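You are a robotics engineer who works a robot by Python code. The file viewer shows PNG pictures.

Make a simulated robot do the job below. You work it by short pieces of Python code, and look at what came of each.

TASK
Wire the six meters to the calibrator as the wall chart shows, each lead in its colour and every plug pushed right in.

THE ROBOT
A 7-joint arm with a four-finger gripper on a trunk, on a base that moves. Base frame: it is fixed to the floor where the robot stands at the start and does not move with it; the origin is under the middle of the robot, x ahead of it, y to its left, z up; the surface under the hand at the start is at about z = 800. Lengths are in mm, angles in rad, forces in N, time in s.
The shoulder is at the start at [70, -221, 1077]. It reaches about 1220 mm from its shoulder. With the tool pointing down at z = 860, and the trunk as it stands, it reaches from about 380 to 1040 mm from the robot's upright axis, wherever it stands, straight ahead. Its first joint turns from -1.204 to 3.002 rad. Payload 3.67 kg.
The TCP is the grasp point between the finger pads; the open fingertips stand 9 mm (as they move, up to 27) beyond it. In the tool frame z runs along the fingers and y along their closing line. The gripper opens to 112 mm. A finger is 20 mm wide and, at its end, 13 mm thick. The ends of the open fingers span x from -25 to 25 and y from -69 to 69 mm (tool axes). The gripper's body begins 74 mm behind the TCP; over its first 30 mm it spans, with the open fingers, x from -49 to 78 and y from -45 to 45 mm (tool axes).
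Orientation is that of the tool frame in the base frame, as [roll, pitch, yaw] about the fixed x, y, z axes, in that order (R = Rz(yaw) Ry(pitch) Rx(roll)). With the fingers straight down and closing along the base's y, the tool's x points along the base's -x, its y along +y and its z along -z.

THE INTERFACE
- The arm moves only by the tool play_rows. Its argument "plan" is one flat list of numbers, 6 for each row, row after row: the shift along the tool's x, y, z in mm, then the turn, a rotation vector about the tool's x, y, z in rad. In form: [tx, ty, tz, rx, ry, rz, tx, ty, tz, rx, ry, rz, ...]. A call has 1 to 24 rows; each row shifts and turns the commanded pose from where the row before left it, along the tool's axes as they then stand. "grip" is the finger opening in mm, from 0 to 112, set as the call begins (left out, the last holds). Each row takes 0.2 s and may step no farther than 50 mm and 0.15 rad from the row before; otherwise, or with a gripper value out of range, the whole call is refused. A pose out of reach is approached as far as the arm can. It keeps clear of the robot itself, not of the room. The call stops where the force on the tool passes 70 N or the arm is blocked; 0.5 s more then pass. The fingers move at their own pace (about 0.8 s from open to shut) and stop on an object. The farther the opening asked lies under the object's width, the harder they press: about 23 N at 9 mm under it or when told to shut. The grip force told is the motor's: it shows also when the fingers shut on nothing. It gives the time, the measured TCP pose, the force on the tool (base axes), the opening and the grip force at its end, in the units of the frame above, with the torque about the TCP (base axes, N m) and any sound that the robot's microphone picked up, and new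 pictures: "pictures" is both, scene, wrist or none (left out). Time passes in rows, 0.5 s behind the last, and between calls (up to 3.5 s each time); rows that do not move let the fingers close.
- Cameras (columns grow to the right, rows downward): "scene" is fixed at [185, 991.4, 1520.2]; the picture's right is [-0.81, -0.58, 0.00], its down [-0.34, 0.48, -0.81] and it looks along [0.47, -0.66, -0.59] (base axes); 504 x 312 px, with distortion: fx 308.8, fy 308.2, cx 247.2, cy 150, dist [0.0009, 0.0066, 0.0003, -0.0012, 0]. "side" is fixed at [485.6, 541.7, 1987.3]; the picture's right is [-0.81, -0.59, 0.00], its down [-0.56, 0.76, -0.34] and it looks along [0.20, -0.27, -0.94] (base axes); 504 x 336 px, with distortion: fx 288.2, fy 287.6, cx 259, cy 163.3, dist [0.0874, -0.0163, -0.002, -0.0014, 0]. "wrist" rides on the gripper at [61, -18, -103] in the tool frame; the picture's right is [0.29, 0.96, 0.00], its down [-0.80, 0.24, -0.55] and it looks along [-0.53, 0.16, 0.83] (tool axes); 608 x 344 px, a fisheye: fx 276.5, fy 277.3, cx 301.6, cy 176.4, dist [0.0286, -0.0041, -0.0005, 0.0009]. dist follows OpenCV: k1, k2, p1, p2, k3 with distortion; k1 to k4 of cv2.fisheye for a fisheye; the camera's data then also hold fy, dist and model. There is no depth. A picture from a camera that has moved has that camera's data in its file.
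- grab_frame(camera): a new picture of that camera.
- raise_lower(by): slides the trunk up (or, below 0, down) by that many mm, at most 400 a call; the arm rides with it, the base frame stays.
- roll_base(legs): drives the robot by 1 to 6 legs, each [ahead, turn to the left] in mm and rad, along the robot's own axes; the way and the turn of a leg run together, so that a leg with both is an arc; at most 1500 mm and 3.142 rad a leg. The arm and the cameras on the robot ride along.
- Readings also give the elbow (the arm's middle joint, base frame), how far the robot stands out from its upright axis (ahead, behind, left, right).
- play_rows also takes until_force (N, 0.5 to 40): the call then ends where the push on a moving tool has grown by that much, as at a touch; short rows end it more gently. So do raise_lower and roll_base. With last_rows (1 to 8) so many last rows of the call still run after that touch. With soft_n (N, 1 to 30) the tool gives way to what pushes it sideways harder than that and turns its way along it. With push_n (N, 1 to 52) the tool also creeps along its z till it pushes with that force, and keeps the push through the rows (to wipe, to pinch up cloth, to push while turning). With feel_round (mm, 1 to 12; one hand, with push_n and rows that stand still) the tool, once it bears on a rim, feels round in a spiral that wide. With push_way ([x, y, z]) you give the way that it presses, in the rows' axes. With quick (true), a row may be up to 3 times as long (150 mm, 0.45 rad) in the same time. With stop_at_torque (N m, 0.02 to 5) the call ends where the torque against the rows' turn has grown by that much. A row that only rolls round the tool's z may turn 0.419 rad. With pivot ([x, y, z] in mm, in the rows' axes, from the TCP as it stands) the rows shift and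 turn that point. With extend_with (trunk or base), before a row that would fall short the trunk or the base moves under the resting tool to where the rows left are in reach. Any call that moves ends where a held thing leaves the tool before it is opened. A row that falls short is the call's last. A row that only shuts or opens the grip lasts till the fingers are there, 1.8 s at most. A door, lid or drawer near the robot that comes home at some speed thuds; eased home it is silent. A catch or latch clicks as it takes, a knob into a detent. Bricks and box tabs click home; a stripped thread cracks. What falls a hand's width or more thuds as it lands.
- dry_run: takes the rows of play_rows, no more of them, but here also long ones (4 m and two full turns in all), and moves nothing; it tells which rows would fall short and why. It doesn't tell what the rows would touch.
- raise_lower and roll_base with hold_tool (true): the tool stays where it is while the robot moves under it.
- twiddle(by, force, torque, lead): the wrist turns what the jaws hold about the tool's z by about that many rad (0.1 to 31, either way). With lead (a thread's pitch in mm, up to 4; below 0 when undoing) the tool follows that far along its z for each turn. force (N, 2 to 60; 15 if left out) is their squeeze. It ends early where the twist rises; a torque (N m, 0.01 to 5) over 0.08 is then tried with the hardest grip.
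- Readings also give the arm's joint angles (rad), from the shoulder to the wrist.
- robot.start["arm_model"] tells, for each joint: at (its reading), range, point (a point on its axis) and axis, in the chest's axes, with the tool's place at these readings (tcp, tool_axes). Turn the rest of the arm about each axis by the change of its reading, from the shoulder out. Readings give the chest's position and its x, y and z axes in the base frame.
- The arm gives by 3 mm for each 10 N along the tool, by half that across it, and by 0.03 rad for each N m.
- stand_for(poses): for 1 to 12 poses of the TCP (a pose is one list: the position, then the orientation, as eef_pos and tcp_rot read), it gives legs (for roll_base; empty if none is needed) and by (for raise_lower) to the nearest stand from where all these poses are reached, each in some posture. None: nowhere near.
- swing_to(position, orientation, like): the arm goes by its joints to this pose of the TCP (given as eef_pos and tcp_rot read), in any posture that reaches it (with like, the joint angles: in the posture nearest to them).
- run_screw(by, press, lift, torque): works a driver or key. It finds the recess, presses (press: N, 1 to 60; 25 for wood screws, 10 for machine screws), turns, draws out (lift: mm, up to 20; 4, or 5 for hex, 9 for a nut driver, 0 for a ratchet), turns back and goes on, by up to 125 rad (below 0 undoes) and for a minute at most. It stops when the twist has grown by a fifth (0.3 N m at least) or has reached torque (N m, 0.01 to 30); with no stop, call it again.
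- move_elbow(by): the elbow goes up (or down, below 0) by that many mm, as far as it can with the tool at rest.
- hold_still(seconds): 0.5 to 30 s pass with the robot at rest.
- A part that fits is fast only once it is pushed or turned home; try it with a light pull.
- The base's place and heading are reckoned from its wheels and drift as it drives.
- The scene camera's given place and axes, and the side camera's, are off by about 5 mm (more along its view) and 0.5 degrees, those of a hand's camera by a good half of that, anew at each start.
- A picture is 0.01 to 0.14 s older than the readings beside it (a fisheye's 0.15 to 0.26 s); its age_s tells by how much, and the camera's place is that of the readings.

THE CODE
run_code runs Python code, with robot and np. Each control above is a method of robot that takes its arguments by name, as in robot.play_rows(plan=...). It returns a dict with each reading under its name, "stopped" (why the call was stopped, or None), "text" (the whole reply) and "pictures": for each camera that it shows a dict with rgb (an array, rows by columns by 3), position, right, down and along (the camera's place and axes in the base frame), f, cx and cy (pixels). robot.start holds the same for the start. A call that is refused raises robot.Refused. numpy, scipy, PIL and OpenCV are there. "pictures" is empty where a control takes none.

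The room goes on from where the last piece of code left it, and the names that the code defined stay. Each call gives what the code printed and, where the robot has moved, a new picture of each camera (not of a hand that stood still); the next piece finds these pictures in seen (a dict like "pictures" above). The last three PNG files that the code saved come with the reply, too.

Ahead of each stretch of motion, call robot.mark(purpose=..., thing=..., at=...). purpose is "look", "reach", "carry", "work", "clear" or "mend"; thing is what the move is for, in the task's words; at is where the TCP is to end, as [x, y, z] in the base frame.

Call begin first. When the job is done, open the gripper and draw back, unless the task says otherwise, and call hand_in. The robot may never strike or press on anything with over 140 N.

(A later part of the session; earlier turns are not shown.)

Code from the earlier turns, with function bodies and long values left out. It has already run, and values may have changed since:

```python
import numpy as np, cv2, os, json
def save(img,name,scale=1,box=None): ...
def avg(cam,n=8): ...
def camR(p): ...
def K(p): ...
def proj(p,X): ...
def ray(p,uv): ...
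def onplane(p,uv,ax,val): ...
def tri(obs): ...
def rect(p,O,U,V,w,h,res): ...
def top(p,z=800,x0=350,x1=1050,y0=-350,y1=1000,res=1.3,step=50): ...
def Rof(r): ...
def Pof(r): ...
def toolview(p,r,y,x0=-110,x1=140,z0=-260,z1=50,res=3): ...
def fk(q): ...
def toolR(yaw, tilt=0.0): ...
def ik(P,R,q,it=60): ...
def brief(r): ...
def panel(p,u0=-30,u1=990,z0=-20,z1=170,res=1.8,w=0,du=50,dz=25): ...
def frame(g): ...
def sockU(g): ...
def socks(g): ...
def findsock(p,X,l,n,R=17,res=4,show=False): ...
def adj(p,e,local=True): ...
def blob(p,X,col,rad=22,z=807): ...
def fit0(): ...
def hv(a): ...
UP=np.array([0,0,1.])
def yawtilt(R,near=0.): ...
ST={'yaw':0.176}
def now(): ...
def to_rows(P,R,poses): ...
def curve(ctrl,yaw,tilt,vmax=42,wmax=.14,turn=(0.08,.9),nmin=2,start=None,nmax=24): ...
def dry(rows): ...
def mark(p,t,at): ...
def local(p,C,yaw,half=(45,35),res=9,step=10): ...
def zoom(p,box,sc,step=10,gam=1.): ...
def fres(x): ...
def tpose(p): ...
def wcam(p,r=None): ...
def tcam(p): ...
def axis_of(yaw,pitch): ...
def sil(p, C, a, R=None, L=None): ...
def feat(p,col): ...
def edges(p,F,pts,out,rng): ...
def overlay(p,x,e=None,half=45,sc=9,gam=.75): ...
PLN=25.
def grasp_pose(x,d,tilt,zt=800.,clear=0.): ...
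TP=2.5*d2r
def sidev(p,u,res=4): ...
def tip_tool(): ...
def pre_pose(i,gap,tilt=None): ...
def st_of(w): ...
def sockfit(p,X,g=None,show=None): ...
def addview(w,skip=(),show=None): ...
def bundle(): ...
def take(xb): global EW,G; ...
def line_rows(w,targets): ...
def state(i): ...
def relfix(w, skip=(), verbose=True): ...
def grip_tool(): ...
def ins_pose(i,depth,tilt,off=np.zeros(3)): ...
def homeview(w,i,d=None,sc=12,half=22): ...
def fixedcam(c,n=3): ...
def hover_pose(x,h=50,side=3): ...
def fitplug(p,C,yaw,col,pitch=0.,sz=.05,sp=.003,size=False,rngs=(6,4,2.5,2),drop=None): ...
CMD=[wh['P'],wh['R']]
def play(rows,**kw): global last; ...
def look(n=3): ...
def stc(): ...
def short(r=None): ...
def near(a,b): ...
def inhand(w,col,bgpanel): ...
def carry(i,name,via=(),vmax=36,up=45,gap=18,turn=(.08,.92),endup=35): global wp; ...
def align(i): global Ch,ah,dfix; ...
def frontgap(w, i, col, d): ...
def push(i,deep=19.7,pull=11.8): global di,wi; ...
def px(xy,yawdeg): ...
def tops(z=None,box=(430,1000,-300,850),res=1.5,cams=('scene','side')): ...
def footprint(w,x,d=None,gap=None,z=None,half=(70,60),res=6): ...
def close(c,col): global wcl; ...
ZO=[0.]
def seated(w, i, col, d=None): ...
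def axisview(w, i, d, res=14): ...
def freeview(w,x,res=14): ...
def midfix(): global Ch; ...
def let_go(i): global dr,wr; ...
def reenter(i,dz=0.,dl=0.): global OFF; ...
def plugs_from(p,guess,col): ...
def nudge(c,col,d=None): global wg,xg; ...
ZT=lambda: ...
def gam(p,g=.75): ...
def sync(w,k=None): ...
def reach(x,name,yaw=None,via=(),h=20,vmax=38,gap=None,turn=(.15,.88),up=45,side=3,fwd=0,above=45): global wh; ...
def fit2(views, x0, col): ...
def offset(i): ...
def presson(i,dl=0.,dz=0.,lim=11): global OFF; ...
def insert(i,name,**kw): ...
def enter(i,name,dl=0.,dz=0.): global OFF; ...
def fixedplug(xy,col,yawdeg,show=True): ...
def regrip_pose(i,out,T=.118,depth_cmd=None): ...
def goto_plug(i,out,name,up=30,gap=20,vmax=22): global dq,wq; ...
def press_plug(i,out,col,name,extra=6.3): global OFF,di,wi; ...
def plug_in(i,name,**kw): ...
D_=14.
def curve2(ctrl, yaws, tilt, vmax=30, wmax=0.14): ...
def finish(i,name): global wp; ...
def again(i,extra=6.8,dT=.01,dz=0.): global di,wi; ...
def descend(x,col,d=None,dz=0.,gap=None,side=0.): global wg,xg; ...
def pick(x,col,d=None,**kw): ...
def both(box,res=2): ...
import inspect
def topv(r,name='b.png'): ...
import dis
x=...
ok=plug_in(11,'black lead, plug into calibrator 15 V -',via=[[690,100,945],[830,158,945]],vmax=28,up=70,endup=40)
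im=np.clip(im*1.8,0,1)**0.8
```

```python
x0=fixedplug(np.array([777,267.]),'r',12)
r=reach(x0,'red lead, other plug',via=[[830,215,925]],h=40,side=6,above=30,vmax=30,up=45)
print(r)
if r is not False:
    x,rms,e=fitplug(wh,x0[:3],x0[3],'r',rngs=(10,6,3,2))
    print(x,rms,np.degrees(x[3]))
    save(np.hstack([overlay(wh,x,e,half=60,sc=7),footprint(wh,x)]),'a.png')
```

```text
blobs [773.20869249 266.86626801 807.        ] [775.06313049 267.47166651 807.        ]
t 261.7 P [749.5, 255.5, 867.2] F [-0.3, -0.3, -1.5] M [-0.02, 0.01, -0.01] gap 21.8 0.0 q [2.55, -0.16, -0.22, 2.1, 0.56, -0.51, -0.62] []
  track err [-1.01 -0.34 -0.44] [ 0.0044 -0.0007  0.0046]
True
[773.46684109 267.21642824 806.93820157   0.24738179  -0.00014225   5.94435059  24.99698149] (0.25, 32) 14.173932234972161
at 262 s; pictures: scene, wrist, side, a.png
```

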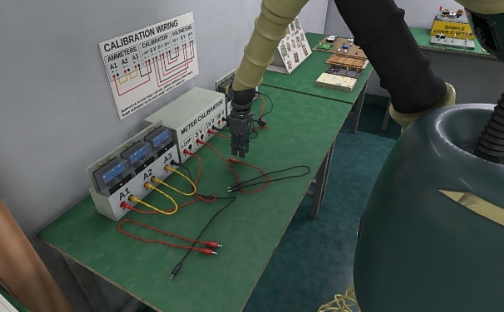

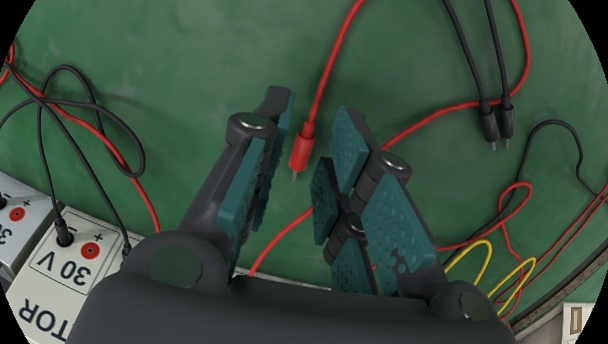

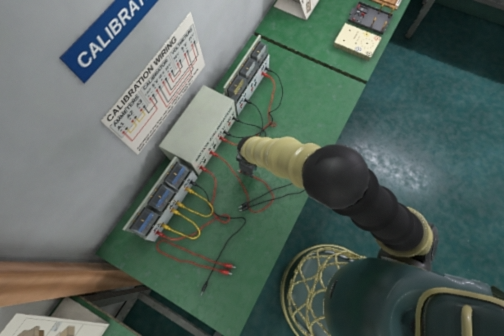

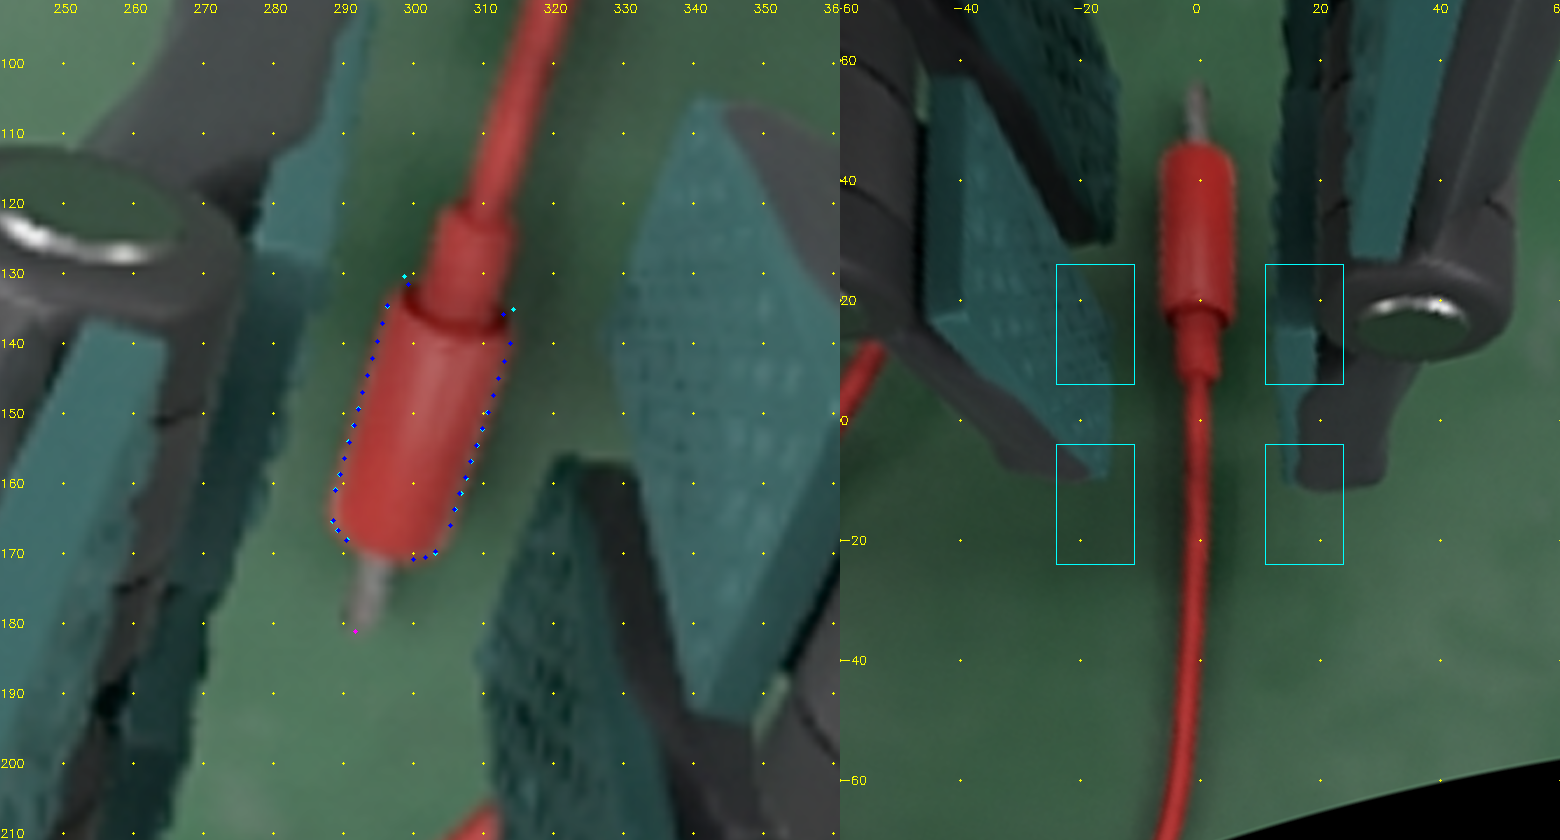

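```python
w_k2=wh
ok=pick(x,'r')
print(ok)
topv((640,1010,-260,300),'a.png')
im=top(gam(w_k2),806,600,760,300,460,6)
save(im,'b.png')
```

```text
t 263.1 P [747.9, 258.9, 830.0] F [0.5, -0.6, -0.3] M [0.05, 0.0, -0.02] gap 21.8 0.0 q [2.49, -0.12, -0.19, 2.1, 0.55, -0.42, -0.65] []
  plug in tool [-28.85   0.62  23.94] (0.07, 29) dyaw -0.002 z 829.56 aim 828.21
t 263.6 P [746.3, 258.6, 828.2] F [-1.3, 0.7, 1.4] M [0.06, -0.03, -0.02] gap 12.3 22.5 q [2.49, -0.12, -0.18, 2.1, 0.55, -0.42, -0.65] []
  held [-30.29   0.    22.47] 0.044 zoff 1.48 fz 1.4 by picture [-29.62  -0.05  22.44] [-0.999 -0.002  0.044]
True
at 264 s; pictures: scene, wrist, side, a.png, b.png
```

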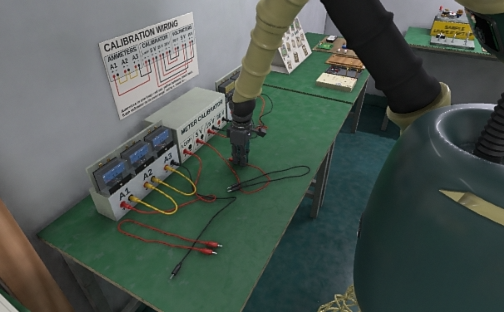

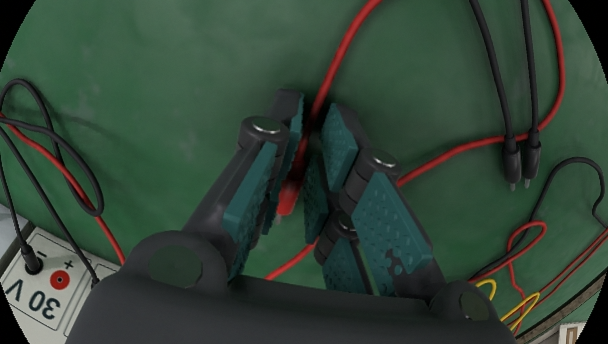

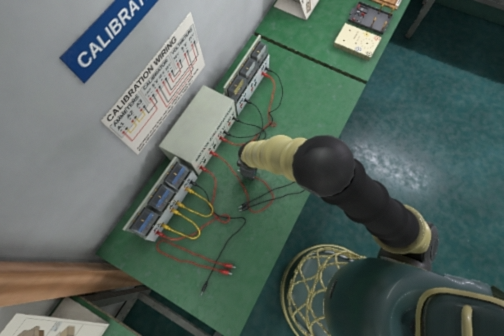

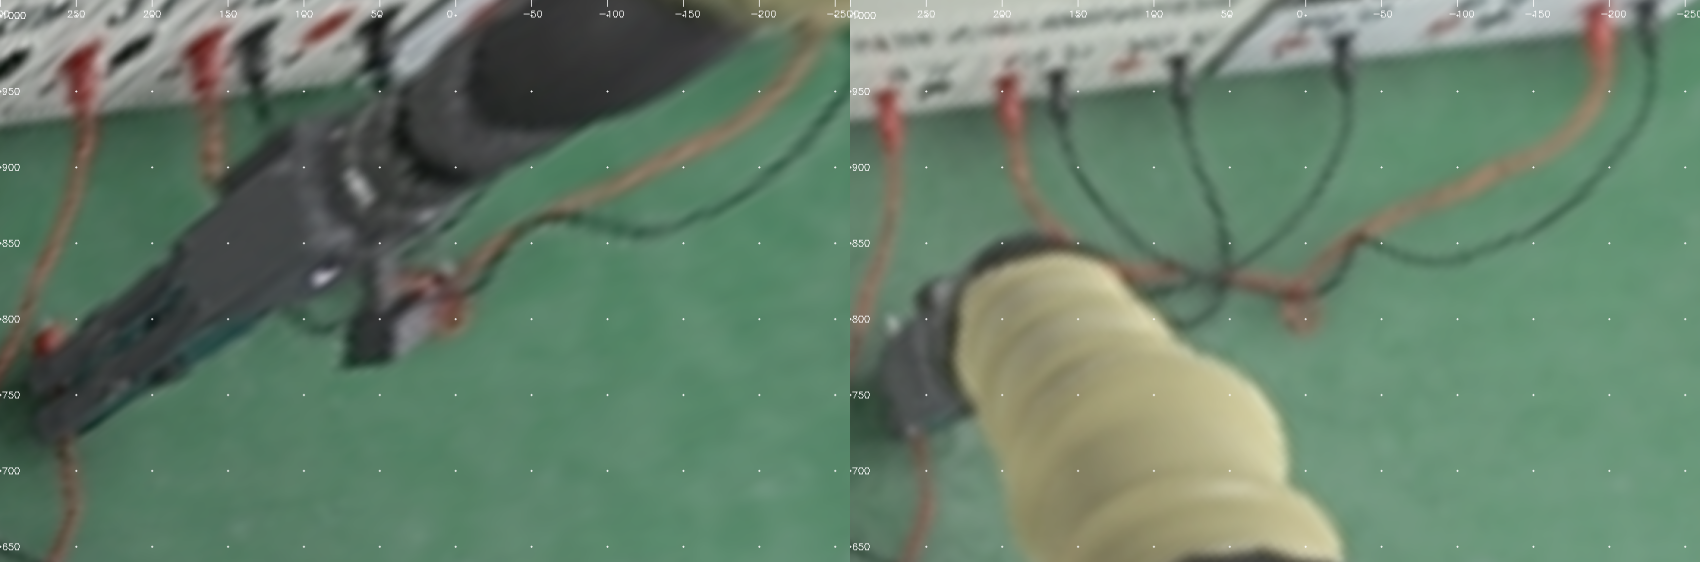

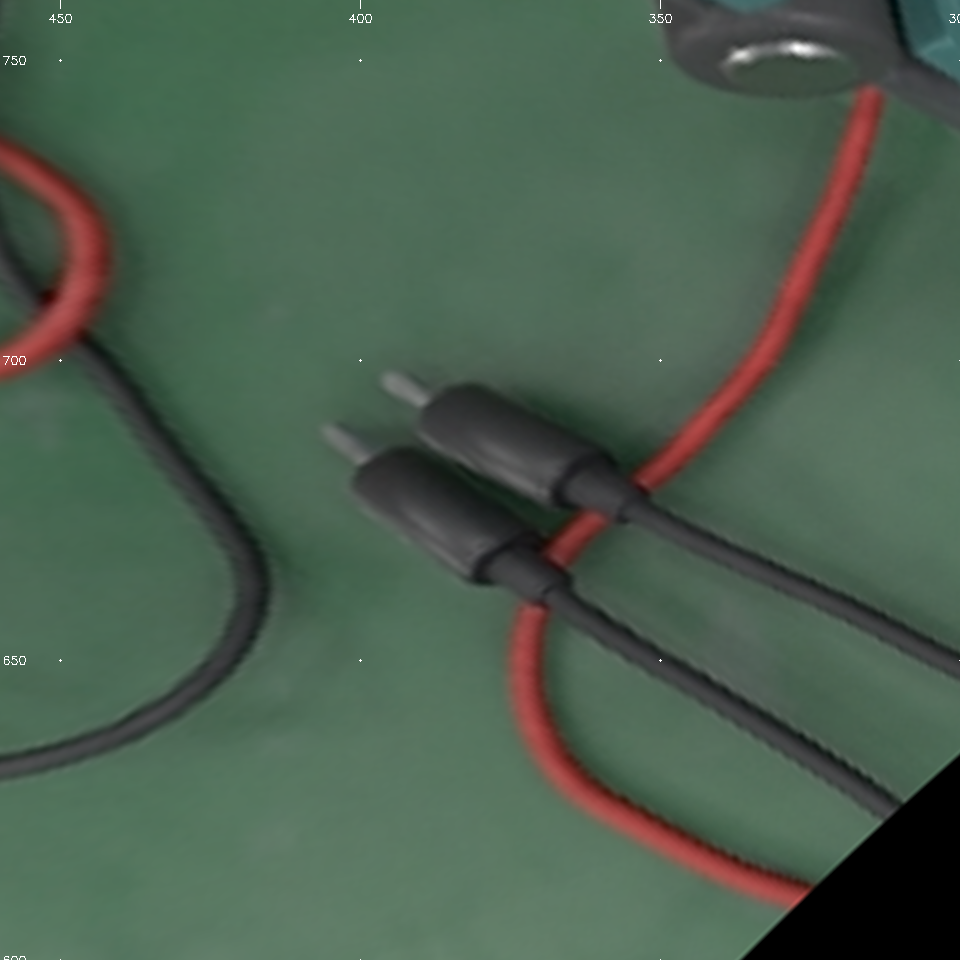

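```python
ok=plug_in(16,'red lead, plug into meter 5 V +',via=[[735,130,868],[770,-30,920],[865,-85,935]],vmax=26,up=22,endup=35)
print(ok)
topv((480,1010,-200,460),'b.png')
```

```text
t 268.5 P [901.9, -80.9, 862.8] F [-0.7, 0.4, 0.6] M [0.03, -0.02, 0.0] gap 12.3 23.2 q [2.33, 0.26, -0.55, 1.54, 0.37, -0.77, -0.76] []
  seen ['C15-', 'C30+', 'C30-', 'V5+', 'V15+', 'V15-'] shift n/l/z [0.48 0.4  0.  ] res px 0.14
  in hand [-29.71  -0.53  22.44] [-0.999 -0.004  0.044] was [-30.29   0.    22.47]
  track err [-0.41  0.06  0.76] [ 0.0021  0.0023 -0.0024]
t 270.2 P [923.4, -79.2, 862.9] F [-3.3, -0.9, 0.9] M [0.03, 0.04, 0.06] gap 12.3 22.9 q [2.29, 0.26, -0.54, 1.48, 0.36, -0.8, -0.75] []
  seen ['C15-', 'C30+', 'C30-', 'V15+', 'V15-'] shift n/l/z [-0.04 -0.99  0.83] res px 0.75
  tip in/right/up [ 2.14 -0.08  0.9 ] F [-3.4  0.5  0.9]
t 272.4 P [935.8, -77.5, 862.1] F [5.2, -0.3, -1.6] M [-0.05, 0.04, -0.06] gap 12.3 22.7 q [2.29, 0.27, -0.53, 1.48, 0.39, -0.77, -0.76] ['heard: snap']
  seen ['C15-', 'C30+', 'C30-', 'V15+', 'V15-'] shift n/l/z [-1.   -0.93 -0.01] res px 0.61
  T 0.085 tip in/right/up [14.89 -0.23  1.3 ] F [ 5.1  0.9 -1.6] Ml -0.046 shoulder gap (np.float64(0.44), np.float64(10.2), np.float64(5.7), 22)
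True
at 272 s; pictures: scene, wrist, side, a.png, b.png
```

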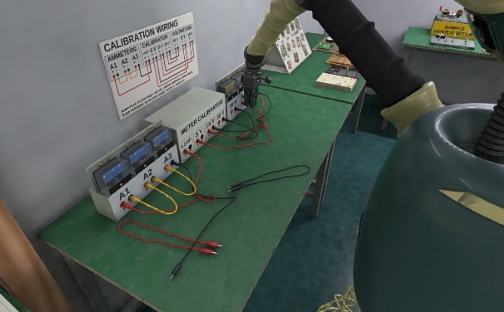

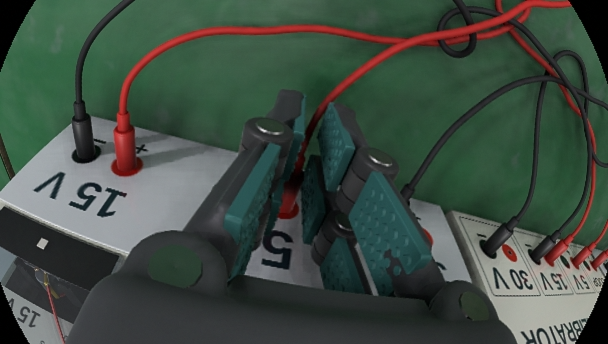

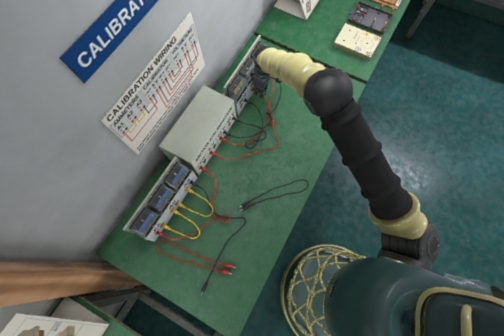

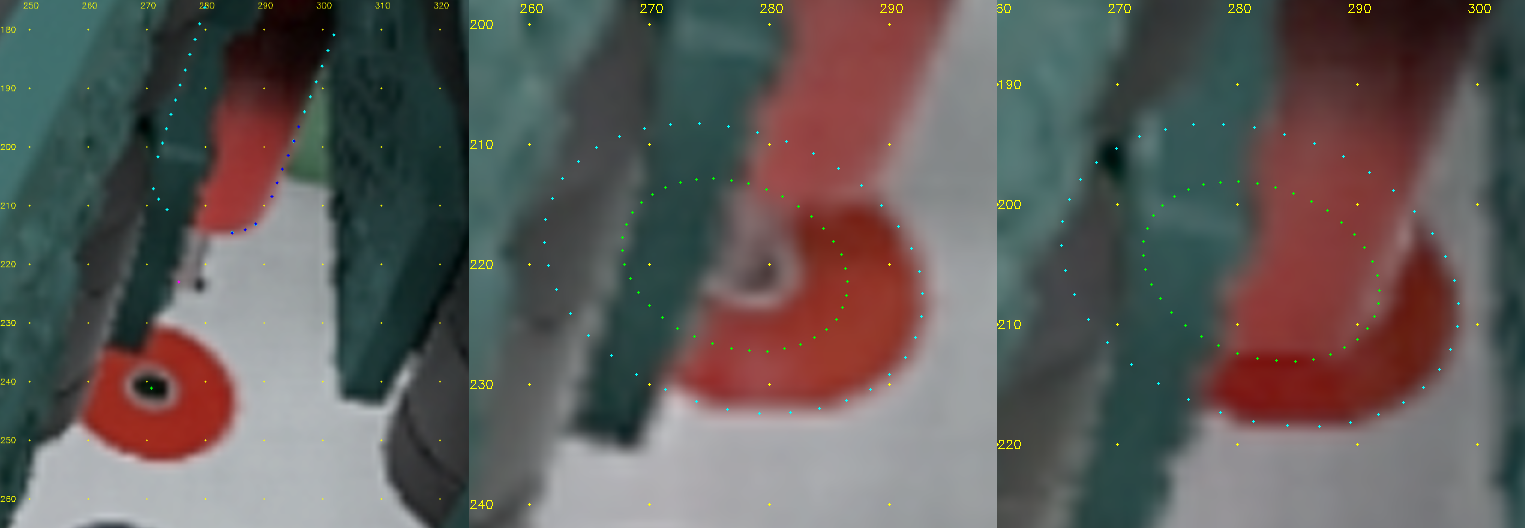

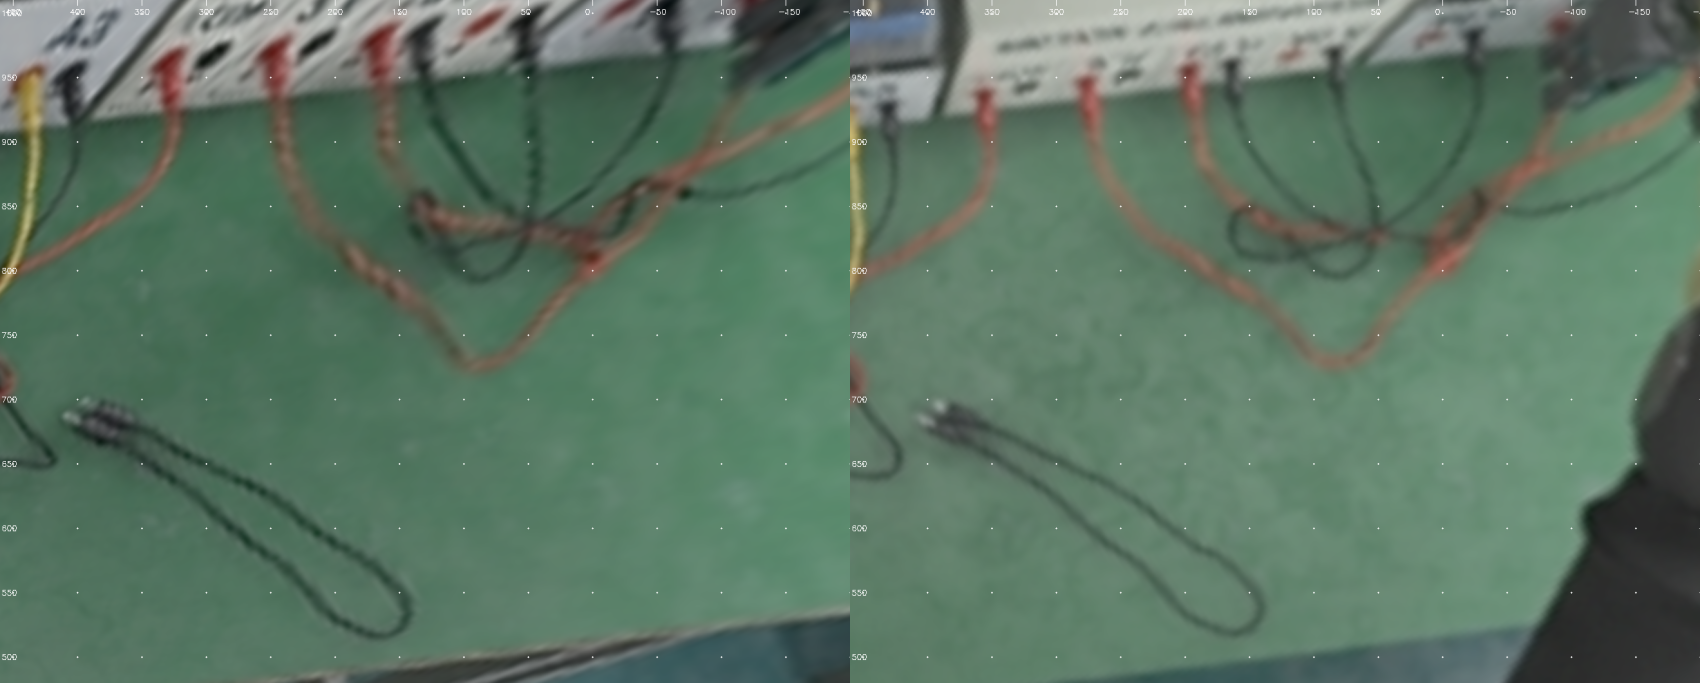

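```python
im=let_go(16)
save(im,'c.png')
import types
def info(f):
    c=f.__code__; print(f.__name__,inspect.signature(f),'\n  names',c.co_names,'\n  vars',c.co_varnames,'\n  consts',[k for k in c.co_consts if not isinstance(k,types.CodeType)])
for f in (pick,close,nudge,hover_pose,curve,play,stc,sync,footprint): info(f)
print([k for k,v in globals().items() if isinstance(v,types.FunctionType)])
```

```text
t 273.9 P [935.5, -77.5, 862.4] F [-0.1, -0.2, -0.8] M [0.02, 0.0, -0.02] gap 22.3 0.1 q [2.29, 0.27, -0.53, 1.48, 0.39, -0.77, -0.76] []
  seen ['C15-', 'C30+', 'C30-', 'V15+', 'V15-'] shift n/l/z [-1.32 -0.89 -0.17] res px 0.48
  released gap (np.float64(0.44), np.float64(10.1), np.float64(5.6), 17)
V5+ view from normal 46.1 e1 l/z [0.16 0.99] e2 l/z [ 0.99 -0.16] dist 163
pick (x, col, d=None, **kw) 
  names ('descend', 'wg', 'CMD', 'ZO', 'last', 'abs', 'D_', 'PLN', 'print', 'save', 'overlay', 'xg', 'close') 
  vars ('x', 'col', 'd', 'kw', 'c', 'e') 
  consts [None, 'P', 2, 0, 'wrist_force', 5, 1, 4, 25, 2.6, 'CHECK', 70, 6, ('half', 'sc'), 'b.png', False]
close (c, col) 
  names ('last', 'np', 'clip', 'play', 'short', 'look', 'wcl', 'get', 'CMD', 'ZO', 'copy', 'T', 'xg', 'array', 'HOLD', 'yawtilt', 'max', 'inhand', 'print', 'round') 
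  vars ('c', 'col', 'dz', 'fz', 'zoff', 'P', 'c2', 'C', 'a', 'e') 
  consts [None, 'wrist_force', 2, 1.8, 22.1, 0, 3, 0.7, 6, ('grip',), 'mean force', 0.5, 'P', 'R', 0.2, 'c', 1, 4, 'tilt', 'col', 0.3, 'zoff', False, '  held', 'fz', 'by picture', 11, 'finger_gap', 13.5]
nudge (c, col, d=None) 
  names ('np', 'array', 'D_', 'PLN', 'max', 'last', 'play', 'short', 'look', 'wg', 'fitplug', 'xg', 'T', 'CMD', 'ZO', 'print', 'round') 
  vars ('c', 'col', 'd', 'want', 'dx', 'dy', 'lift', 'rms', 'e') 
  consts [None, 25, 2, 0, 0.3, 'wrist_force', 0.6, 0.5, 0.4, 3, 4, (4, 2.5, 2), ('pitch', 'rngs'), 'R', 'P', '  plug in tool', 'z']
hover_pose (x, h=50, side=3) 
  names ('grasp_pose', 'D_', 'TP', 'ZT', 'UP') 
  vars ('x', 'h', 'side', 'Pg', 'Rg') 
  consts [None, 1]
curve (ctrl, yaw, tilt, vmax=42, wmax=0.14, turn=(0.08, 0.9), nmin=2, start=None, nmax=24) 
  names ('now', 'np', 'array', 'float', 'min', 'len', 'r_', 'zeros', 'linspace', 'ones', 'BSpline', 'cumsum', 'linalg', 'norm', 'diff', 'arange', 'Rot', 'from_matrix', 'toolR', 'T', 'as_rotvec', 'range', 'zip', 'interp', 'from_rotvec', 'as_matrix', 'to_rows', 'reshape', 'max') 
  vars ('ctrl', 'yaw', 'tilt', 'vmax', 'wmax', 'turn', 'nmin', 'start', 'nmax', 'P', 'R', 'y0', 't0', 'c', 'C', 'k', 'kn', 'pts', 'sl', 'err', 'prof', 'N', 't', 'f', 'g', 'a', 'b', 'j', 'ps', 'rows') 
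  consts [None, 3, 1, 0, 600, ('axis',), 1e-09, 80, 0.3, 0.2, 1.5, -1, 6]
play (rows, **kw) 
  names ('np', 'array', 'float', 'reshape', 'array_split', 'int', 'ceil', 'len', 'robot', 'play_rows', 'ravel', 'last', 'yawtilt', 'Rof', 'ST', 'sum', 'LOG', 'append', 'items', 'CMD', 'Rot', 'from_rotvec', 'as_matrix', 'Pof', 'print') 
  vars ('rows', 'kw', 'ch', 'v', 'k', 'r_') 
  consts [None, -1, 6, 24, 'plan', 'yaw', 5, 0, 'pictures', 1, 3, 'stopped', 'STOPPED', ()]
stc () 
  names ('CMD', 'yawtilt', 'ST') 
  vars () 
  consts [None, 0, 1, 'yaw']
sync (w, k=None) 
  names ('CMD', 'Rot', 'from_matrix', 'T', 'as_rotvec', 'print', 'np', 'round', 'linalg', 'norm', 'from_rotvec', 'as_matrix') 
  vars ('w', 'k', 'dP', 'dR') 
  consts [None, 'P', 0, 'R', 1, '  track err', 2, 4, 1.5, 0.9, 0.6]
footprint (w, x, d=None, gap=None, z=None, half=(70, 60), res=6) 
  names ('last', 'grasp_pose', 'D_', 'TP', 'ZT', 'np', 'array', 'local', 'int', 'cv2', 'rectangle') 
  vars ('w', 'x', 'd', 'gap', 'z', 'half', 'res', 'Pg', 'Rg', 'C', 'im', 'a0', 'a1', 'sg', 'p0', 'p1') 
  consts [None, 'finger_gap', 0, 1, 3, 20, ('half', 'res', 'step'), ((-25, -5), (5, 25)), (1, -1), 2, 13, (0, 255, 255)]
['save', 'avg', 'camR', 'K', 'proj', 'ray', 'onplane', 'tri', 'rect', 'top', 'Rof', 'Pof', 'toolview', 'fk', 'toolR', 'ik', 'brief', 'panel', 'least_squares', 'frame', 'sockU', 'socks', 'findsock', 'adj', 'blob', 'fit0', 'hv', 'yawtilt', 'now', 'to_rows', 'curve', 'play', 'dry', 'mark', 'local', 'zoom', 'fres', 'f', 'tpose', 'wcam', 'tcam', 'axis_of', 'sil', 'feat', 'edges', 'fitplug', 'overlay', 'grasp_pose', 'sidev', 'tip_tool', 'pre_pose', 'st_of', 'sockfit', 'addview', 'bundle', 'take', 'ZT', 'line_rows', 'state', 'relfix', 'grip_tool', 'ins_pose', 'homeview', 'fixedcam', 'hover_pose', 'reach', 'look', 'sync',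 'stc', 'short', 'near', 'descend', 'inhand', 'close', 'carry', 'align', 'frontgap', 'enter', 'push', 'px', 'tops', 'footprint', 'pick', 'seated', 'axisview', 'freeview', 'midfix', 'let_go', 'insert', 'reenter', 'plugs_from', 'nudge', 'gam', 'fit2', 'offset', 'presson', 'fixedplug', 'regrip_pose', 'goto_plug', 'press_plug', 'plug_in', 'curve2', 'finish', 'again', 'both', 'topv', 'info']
at 274 s; pictures: scene, wrist, side, c.png
```

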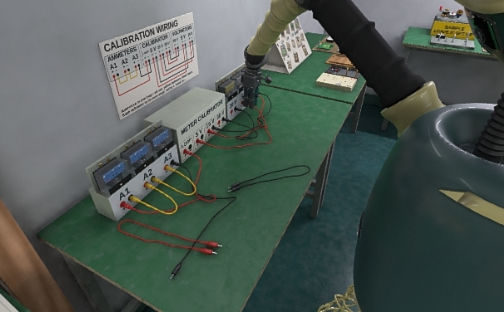

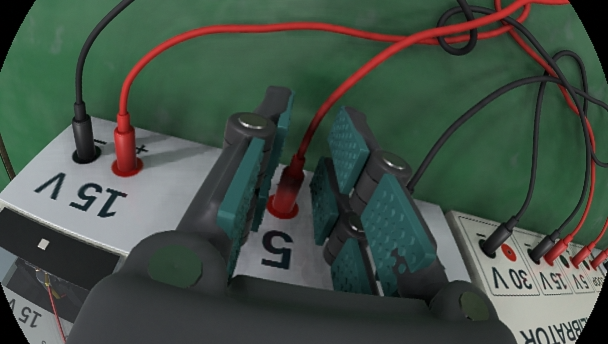

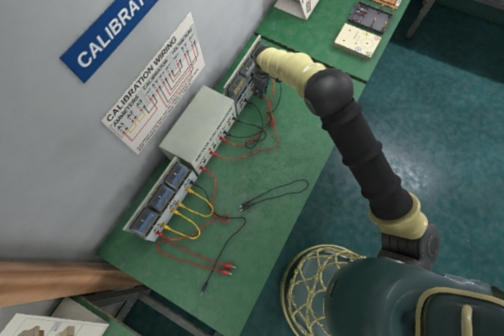

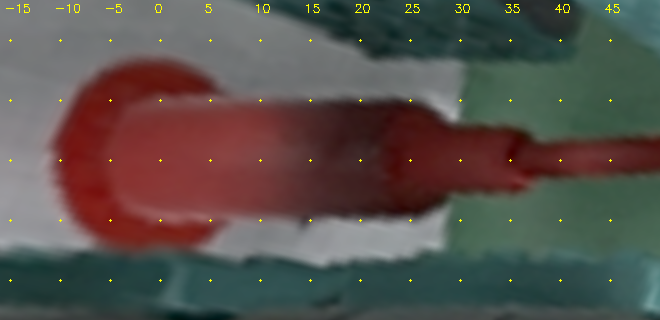

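```python
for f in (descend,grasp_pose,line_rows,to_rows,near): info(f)
dis.dis(descend)
print(ZO if 'ZO' in globals() else None, D_, TP, PLN)
```

```text
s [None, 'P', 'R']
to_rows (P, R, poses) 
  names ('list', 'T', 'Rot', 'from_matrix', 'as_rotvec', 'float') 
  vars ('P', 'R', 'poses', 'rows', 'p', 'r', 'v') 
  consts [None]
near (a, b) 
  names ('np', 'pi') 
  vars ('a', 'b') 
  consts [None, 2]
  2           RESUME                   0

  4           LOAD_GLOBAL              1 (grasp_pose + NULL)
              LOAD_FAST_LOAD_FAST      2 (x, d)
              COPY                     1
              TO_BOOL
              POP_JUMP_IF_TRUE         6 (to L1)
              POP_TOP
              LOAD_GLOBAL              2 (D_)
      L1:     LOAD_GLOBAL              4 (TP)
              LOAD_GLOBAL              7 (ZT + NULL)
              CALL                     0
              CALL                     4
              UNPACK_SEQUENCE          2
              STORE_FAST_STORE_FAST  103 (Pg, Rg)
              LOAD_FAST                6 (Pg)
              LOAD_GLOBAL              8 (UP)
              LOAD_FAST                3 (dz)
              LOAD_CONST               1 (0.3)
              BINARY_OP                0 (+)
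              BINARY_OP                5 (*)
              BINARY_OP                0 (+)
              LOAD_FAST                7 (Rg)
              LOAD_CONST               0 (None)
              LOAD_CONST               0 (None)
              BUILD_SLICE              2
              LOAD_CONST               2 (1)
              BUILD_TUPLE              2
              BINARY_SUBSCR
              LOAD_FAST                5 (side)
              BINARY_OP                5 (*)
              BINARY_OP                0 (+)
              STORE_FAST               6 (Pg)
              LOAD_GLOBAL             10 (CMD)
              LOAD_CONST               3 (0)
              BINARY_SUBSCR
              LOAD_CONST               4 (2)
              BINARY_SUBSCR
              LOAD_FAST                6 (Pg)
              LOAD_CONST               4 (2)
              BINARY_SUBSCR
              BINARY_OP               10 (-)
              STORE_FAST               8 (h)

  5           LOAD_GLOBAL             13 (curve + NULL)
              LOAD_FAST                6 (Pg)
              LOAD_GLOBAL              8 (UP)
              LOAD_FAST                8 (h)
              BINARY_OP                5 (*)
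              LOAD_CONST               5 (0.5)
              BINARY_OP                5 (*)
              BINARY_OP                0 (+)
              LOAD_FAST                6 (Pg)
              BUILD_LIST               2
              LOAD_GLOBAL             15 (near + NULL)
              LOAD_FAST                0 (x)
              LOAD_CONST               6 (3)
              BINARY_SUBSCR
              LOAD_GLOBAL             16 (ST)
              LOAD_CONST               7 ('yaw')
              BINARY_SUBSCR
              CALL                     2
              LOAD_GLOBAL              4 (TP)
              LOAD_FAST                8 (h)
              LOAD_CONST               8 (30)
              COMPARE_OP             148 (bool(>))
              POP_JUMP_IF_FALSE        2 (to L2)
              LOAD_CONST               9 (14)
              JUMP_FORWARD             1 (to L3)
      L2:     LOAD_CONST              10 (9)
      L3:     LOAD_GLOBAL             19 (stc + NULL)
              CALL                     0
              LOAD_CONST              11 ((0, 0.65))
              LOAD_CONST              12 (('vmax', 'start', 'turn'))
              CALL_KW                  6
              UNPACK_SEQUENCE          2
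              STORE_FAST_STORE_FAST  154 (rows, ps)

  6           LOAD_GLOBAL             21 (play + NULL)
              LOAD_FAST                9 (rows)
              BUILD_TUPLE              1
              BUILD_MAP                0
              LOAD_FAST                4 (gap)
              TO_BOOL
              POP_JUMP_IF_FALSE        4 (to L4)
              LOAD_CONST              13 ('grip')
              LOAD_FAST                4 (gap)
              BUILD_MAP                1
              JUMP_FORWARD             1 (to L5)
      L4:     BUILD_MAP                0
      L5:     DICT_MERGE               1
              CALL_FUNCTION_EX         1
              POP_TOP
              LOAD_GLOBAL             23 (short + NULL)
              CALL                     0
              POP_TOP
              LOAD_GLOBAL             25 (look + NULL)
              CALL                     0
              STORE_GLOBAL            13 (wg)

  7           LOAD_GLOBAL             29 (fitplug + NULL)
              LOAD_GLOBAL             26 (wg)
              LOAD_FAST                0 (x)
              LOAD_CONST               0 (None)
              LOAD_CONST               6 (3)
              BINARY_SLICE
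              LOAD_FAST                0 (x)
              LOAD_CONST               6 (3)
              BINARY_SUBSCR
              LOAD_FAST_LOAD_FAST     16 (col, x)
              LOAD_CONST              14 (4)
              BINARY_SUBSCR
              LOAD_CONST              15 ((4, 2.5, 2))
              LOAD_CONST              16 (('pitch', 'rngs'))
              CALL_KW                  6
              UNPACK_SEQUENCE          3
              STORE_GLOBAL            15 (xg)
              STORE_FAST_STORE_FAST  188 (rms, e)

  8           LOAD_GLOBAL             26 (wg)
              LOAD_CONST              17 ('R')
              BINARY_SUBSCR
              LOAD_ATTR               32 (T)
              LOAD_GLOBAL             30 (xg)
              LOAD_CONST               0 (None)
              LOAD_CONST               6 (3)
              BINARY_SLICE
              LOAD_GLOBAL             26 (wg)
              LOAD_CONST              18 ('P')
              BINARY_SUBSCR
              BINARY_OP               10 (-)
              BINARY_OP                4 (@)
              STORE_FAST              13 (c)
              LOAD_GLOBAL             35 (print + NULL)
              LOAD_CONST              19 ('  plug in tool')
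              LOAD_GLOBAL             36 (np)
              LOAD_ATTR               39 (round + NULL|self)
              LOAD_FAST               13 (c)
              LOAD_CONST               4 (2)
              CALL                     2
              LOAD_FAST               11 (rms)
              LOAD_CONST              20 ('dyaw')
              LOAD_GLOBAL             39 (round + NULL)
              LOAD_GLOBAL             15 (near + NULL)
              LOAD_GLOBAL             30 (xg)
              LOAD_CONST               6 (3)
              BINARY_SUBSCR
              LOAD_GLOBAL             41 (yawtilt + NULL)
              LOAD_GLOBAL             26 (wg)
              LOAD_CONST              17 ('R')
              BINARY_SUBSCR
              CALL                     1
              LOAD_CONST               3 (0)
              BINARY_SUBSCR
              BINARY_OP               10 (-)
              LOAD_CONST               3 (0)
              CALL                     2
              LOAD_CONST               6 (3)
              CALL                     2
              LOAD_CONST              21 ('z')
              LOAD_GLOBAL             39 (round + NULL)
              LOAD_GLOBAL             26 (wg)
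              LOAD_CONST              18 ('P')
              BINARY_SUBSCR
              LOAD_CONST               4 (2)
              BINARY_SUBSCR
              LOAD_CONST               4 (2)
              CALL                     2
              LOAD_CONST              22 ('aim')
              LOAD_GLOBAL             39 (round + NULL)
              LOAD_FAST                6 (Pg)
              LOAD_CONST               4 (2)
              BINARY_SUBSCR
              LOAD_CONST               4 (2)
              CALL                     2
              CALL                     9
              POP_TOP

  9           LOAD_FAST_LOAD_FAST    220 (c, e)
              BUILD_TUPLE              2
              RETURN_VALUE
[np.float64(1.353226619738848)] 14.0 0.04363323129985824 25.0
at 274 s; pictures: none, as the robot has not moved
```

```python
yk=np.radians(61.5)
xP1=np.array([686.,376.5,806.94,yk,0,6,25])
xb=xP1.copy(); xb[:3]-=hv(yk)*62
r=reach(xb,'black lead, first plug',via=[[790,80,935]],h=40,side=6,above=30,vmax=40,up=45)
print(r)
def loc(w,x,half=(110,60),res=5):
    C=x[:3]-hv(x[3])*45; C=C.copy(); C[2]=804.5
    return local(w,C,x[3],half=half,res=res,step=20)
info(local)
```

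```text
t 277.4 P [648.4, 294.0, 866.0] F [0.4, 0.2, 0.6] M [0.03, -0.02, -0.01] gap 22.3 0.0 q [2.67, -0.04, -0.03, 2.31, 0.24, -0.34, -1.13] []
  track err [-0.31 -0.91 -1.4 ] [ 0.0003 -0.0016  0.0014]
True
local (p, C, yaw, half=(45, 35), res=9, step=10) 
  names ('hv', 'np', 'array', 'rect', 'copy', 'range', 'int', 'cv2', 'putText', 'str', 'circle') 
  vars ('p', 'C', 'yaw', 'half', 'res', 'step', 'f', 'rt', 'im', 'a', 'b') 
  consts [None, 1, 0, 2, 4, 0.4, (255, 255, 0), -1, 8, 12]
at 277 s; pictures: scene, wrist, side
```

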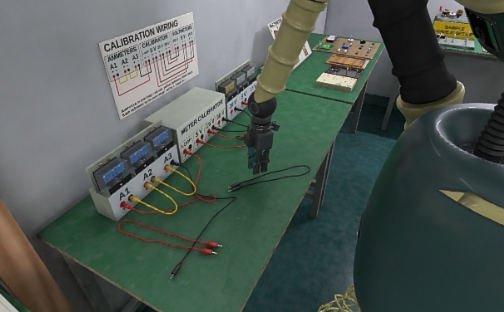

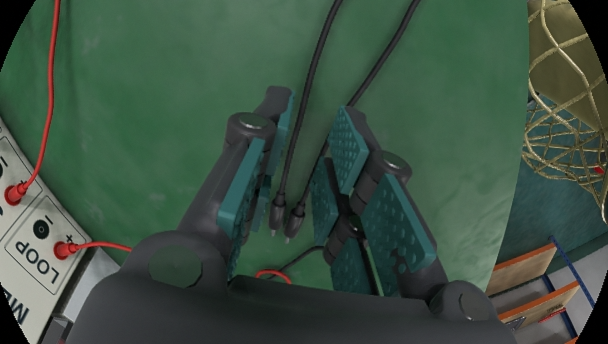

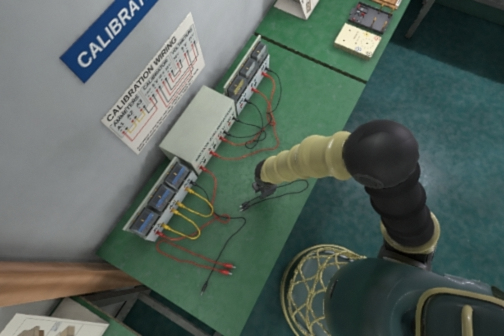

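```python
x,rms,e=fitplug(wh,xP1[:3],xP1[3],'k',rngs=(4,3,2))
print(x,rms,np.degrees(x[3]))
C=xP1[:3]-hv(yk)*55
Ca=C.copy(); Ca[2]=807; Cb=C.copy(); Cb[2]=803
g=gam(wh)
save(np.hstack([local(g,Ca,yk,half=(95,50),res=5,step=10),local(g,Cb,yk,half=(95,50),res=5,step=10),overlay(wh,x,e,half=40,sc=12)[:950] if True else None]),'a.png')
```

```text
[686.00436906 371.44916893 806.93905204   1.17879995  -0.00022497   5.99583476  24.99702821] (0.26, 32) 67.54026219264951
at 277 s; pictures: a.png
```

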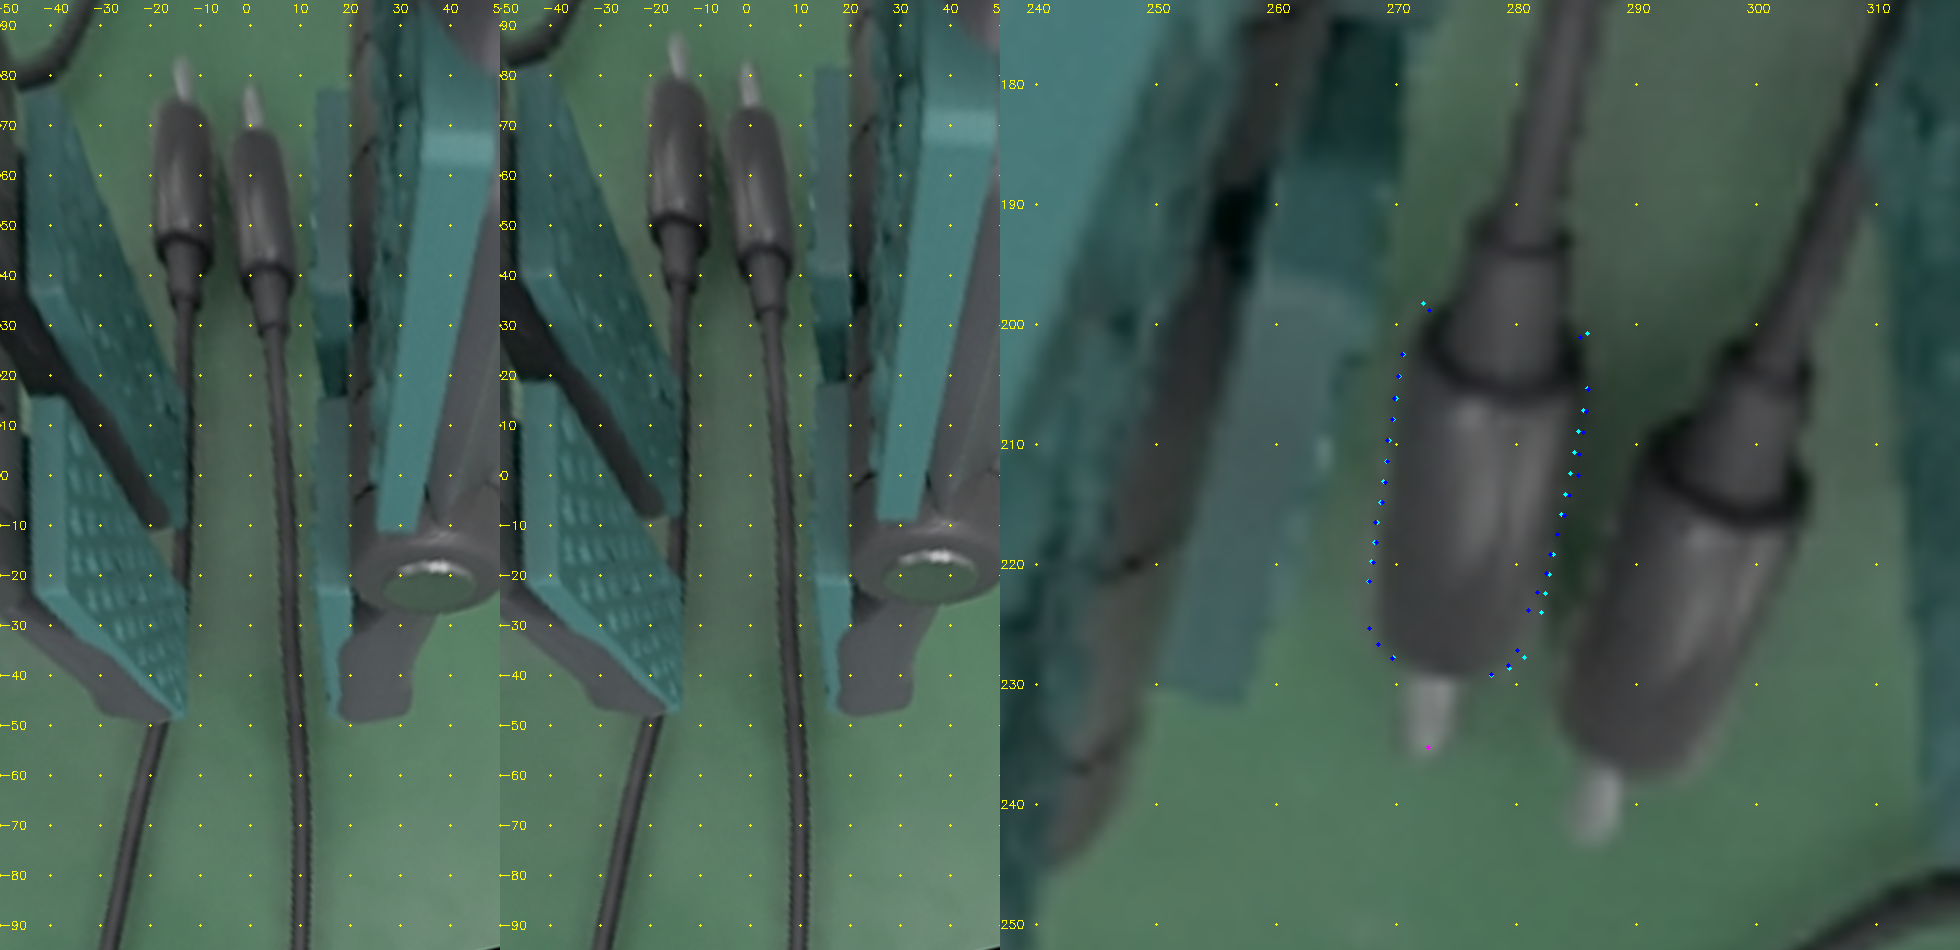

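```python
f_=hv(yk); rt_=np.array([f_[1],-f_[0],0.])
def L2W(lat,fw,z): 
    p=C+rt_*lat+f_*fw; p[2]=z; return p
Pl=L2W(8.6,-57,827.7)
Pg,Rg=grasp_pose(x,D_,TP,ZT())
print(Pl,Pg,CMD[0])
mark('reach','black lead, first plug',Pg)
rows,ps=curve([Pl+UP*20,Pl],yk+0.03,0.0,vmax=14,start=stc(),turn=(0,0.65))
play(rows,grip=12); short()
w1=look()
Cc=C.copy(); Cc[2]=803.5
save(local(gam(w1),Cc,yk,half=(95,50),res=5,step=10),'a.png')
```

```text
[640.11604602 273.96891804 827.7       ] [675.52109468 346.08991744 827.90583362] [648.31350724 294.21514586 866.64227825]
t 279.0 P [640.7, 274.2, 826.7] F [-0.4, 1.0, 0.1] M [-0.01, -0.02, -0.02] gap 11.7 0.0 q [2.59, -0.03, -0.05, 2.32, 0.2, -0.28, -1.16] []
at 279 s; pictures: scene, wrist, side, a.png
```

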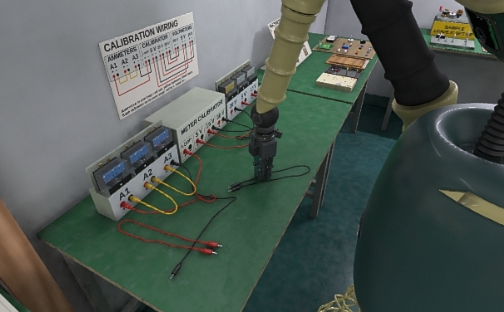

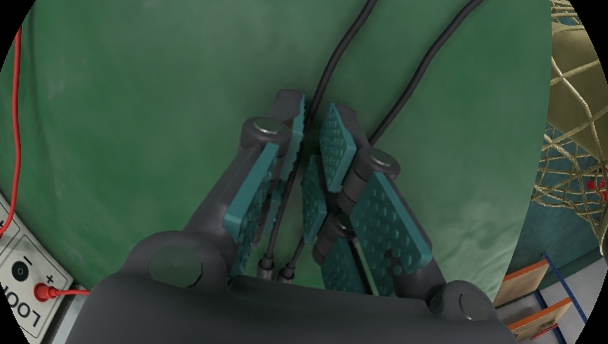

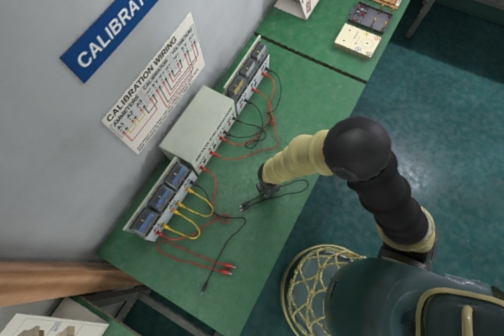

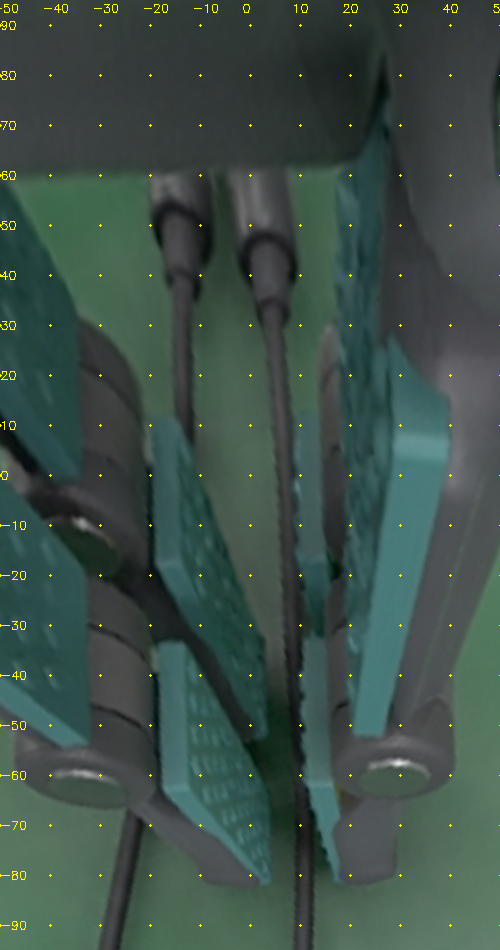

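```python
Pm=Pl+(Pg-Pl)*0.55; Pm[2]=828.1
Pe=Pg+UP*0.5
rows,ps=curve([Pm,Pe],near(x[3],ST['yaw']),TP,vmax=14,start=stc(),turn=(0.35,1.0))
print(len(rows))
play(rows,grip=22); short()
wg=look()
xg,rms,e=fitplug(wg,x[:3],x[3],'k',rngs=(5,3,2))
c=wg['R'].T@(xg[:3]-wg['P'])
print(c,rms,np.degrees(xg[3]),np.degrees(ST['yaw']))
save(np.hstack([overlay(wg,xg,e,half=60,sc=7),footprint(wg,xg)]),'a.png')
topv((600,760,280,460),'b.png')
```

```text
9
t 281.1 P [674.5, 345.0, 828.3] F [-0.6, 0.4, 1.5] M [-0.01, 0.07, -0.01] gap 22.5 0.2 q [2.56, -0.08, 0.05, 2.22, 0.22, -0.32, -1.12] []
[-29.1467939   -0.50788115  22.00137706] (0.27, 32) 65.97072273868272 67.4616179878161
at 281 s; pictures: scene, wrist, side, a.png, b.png
```

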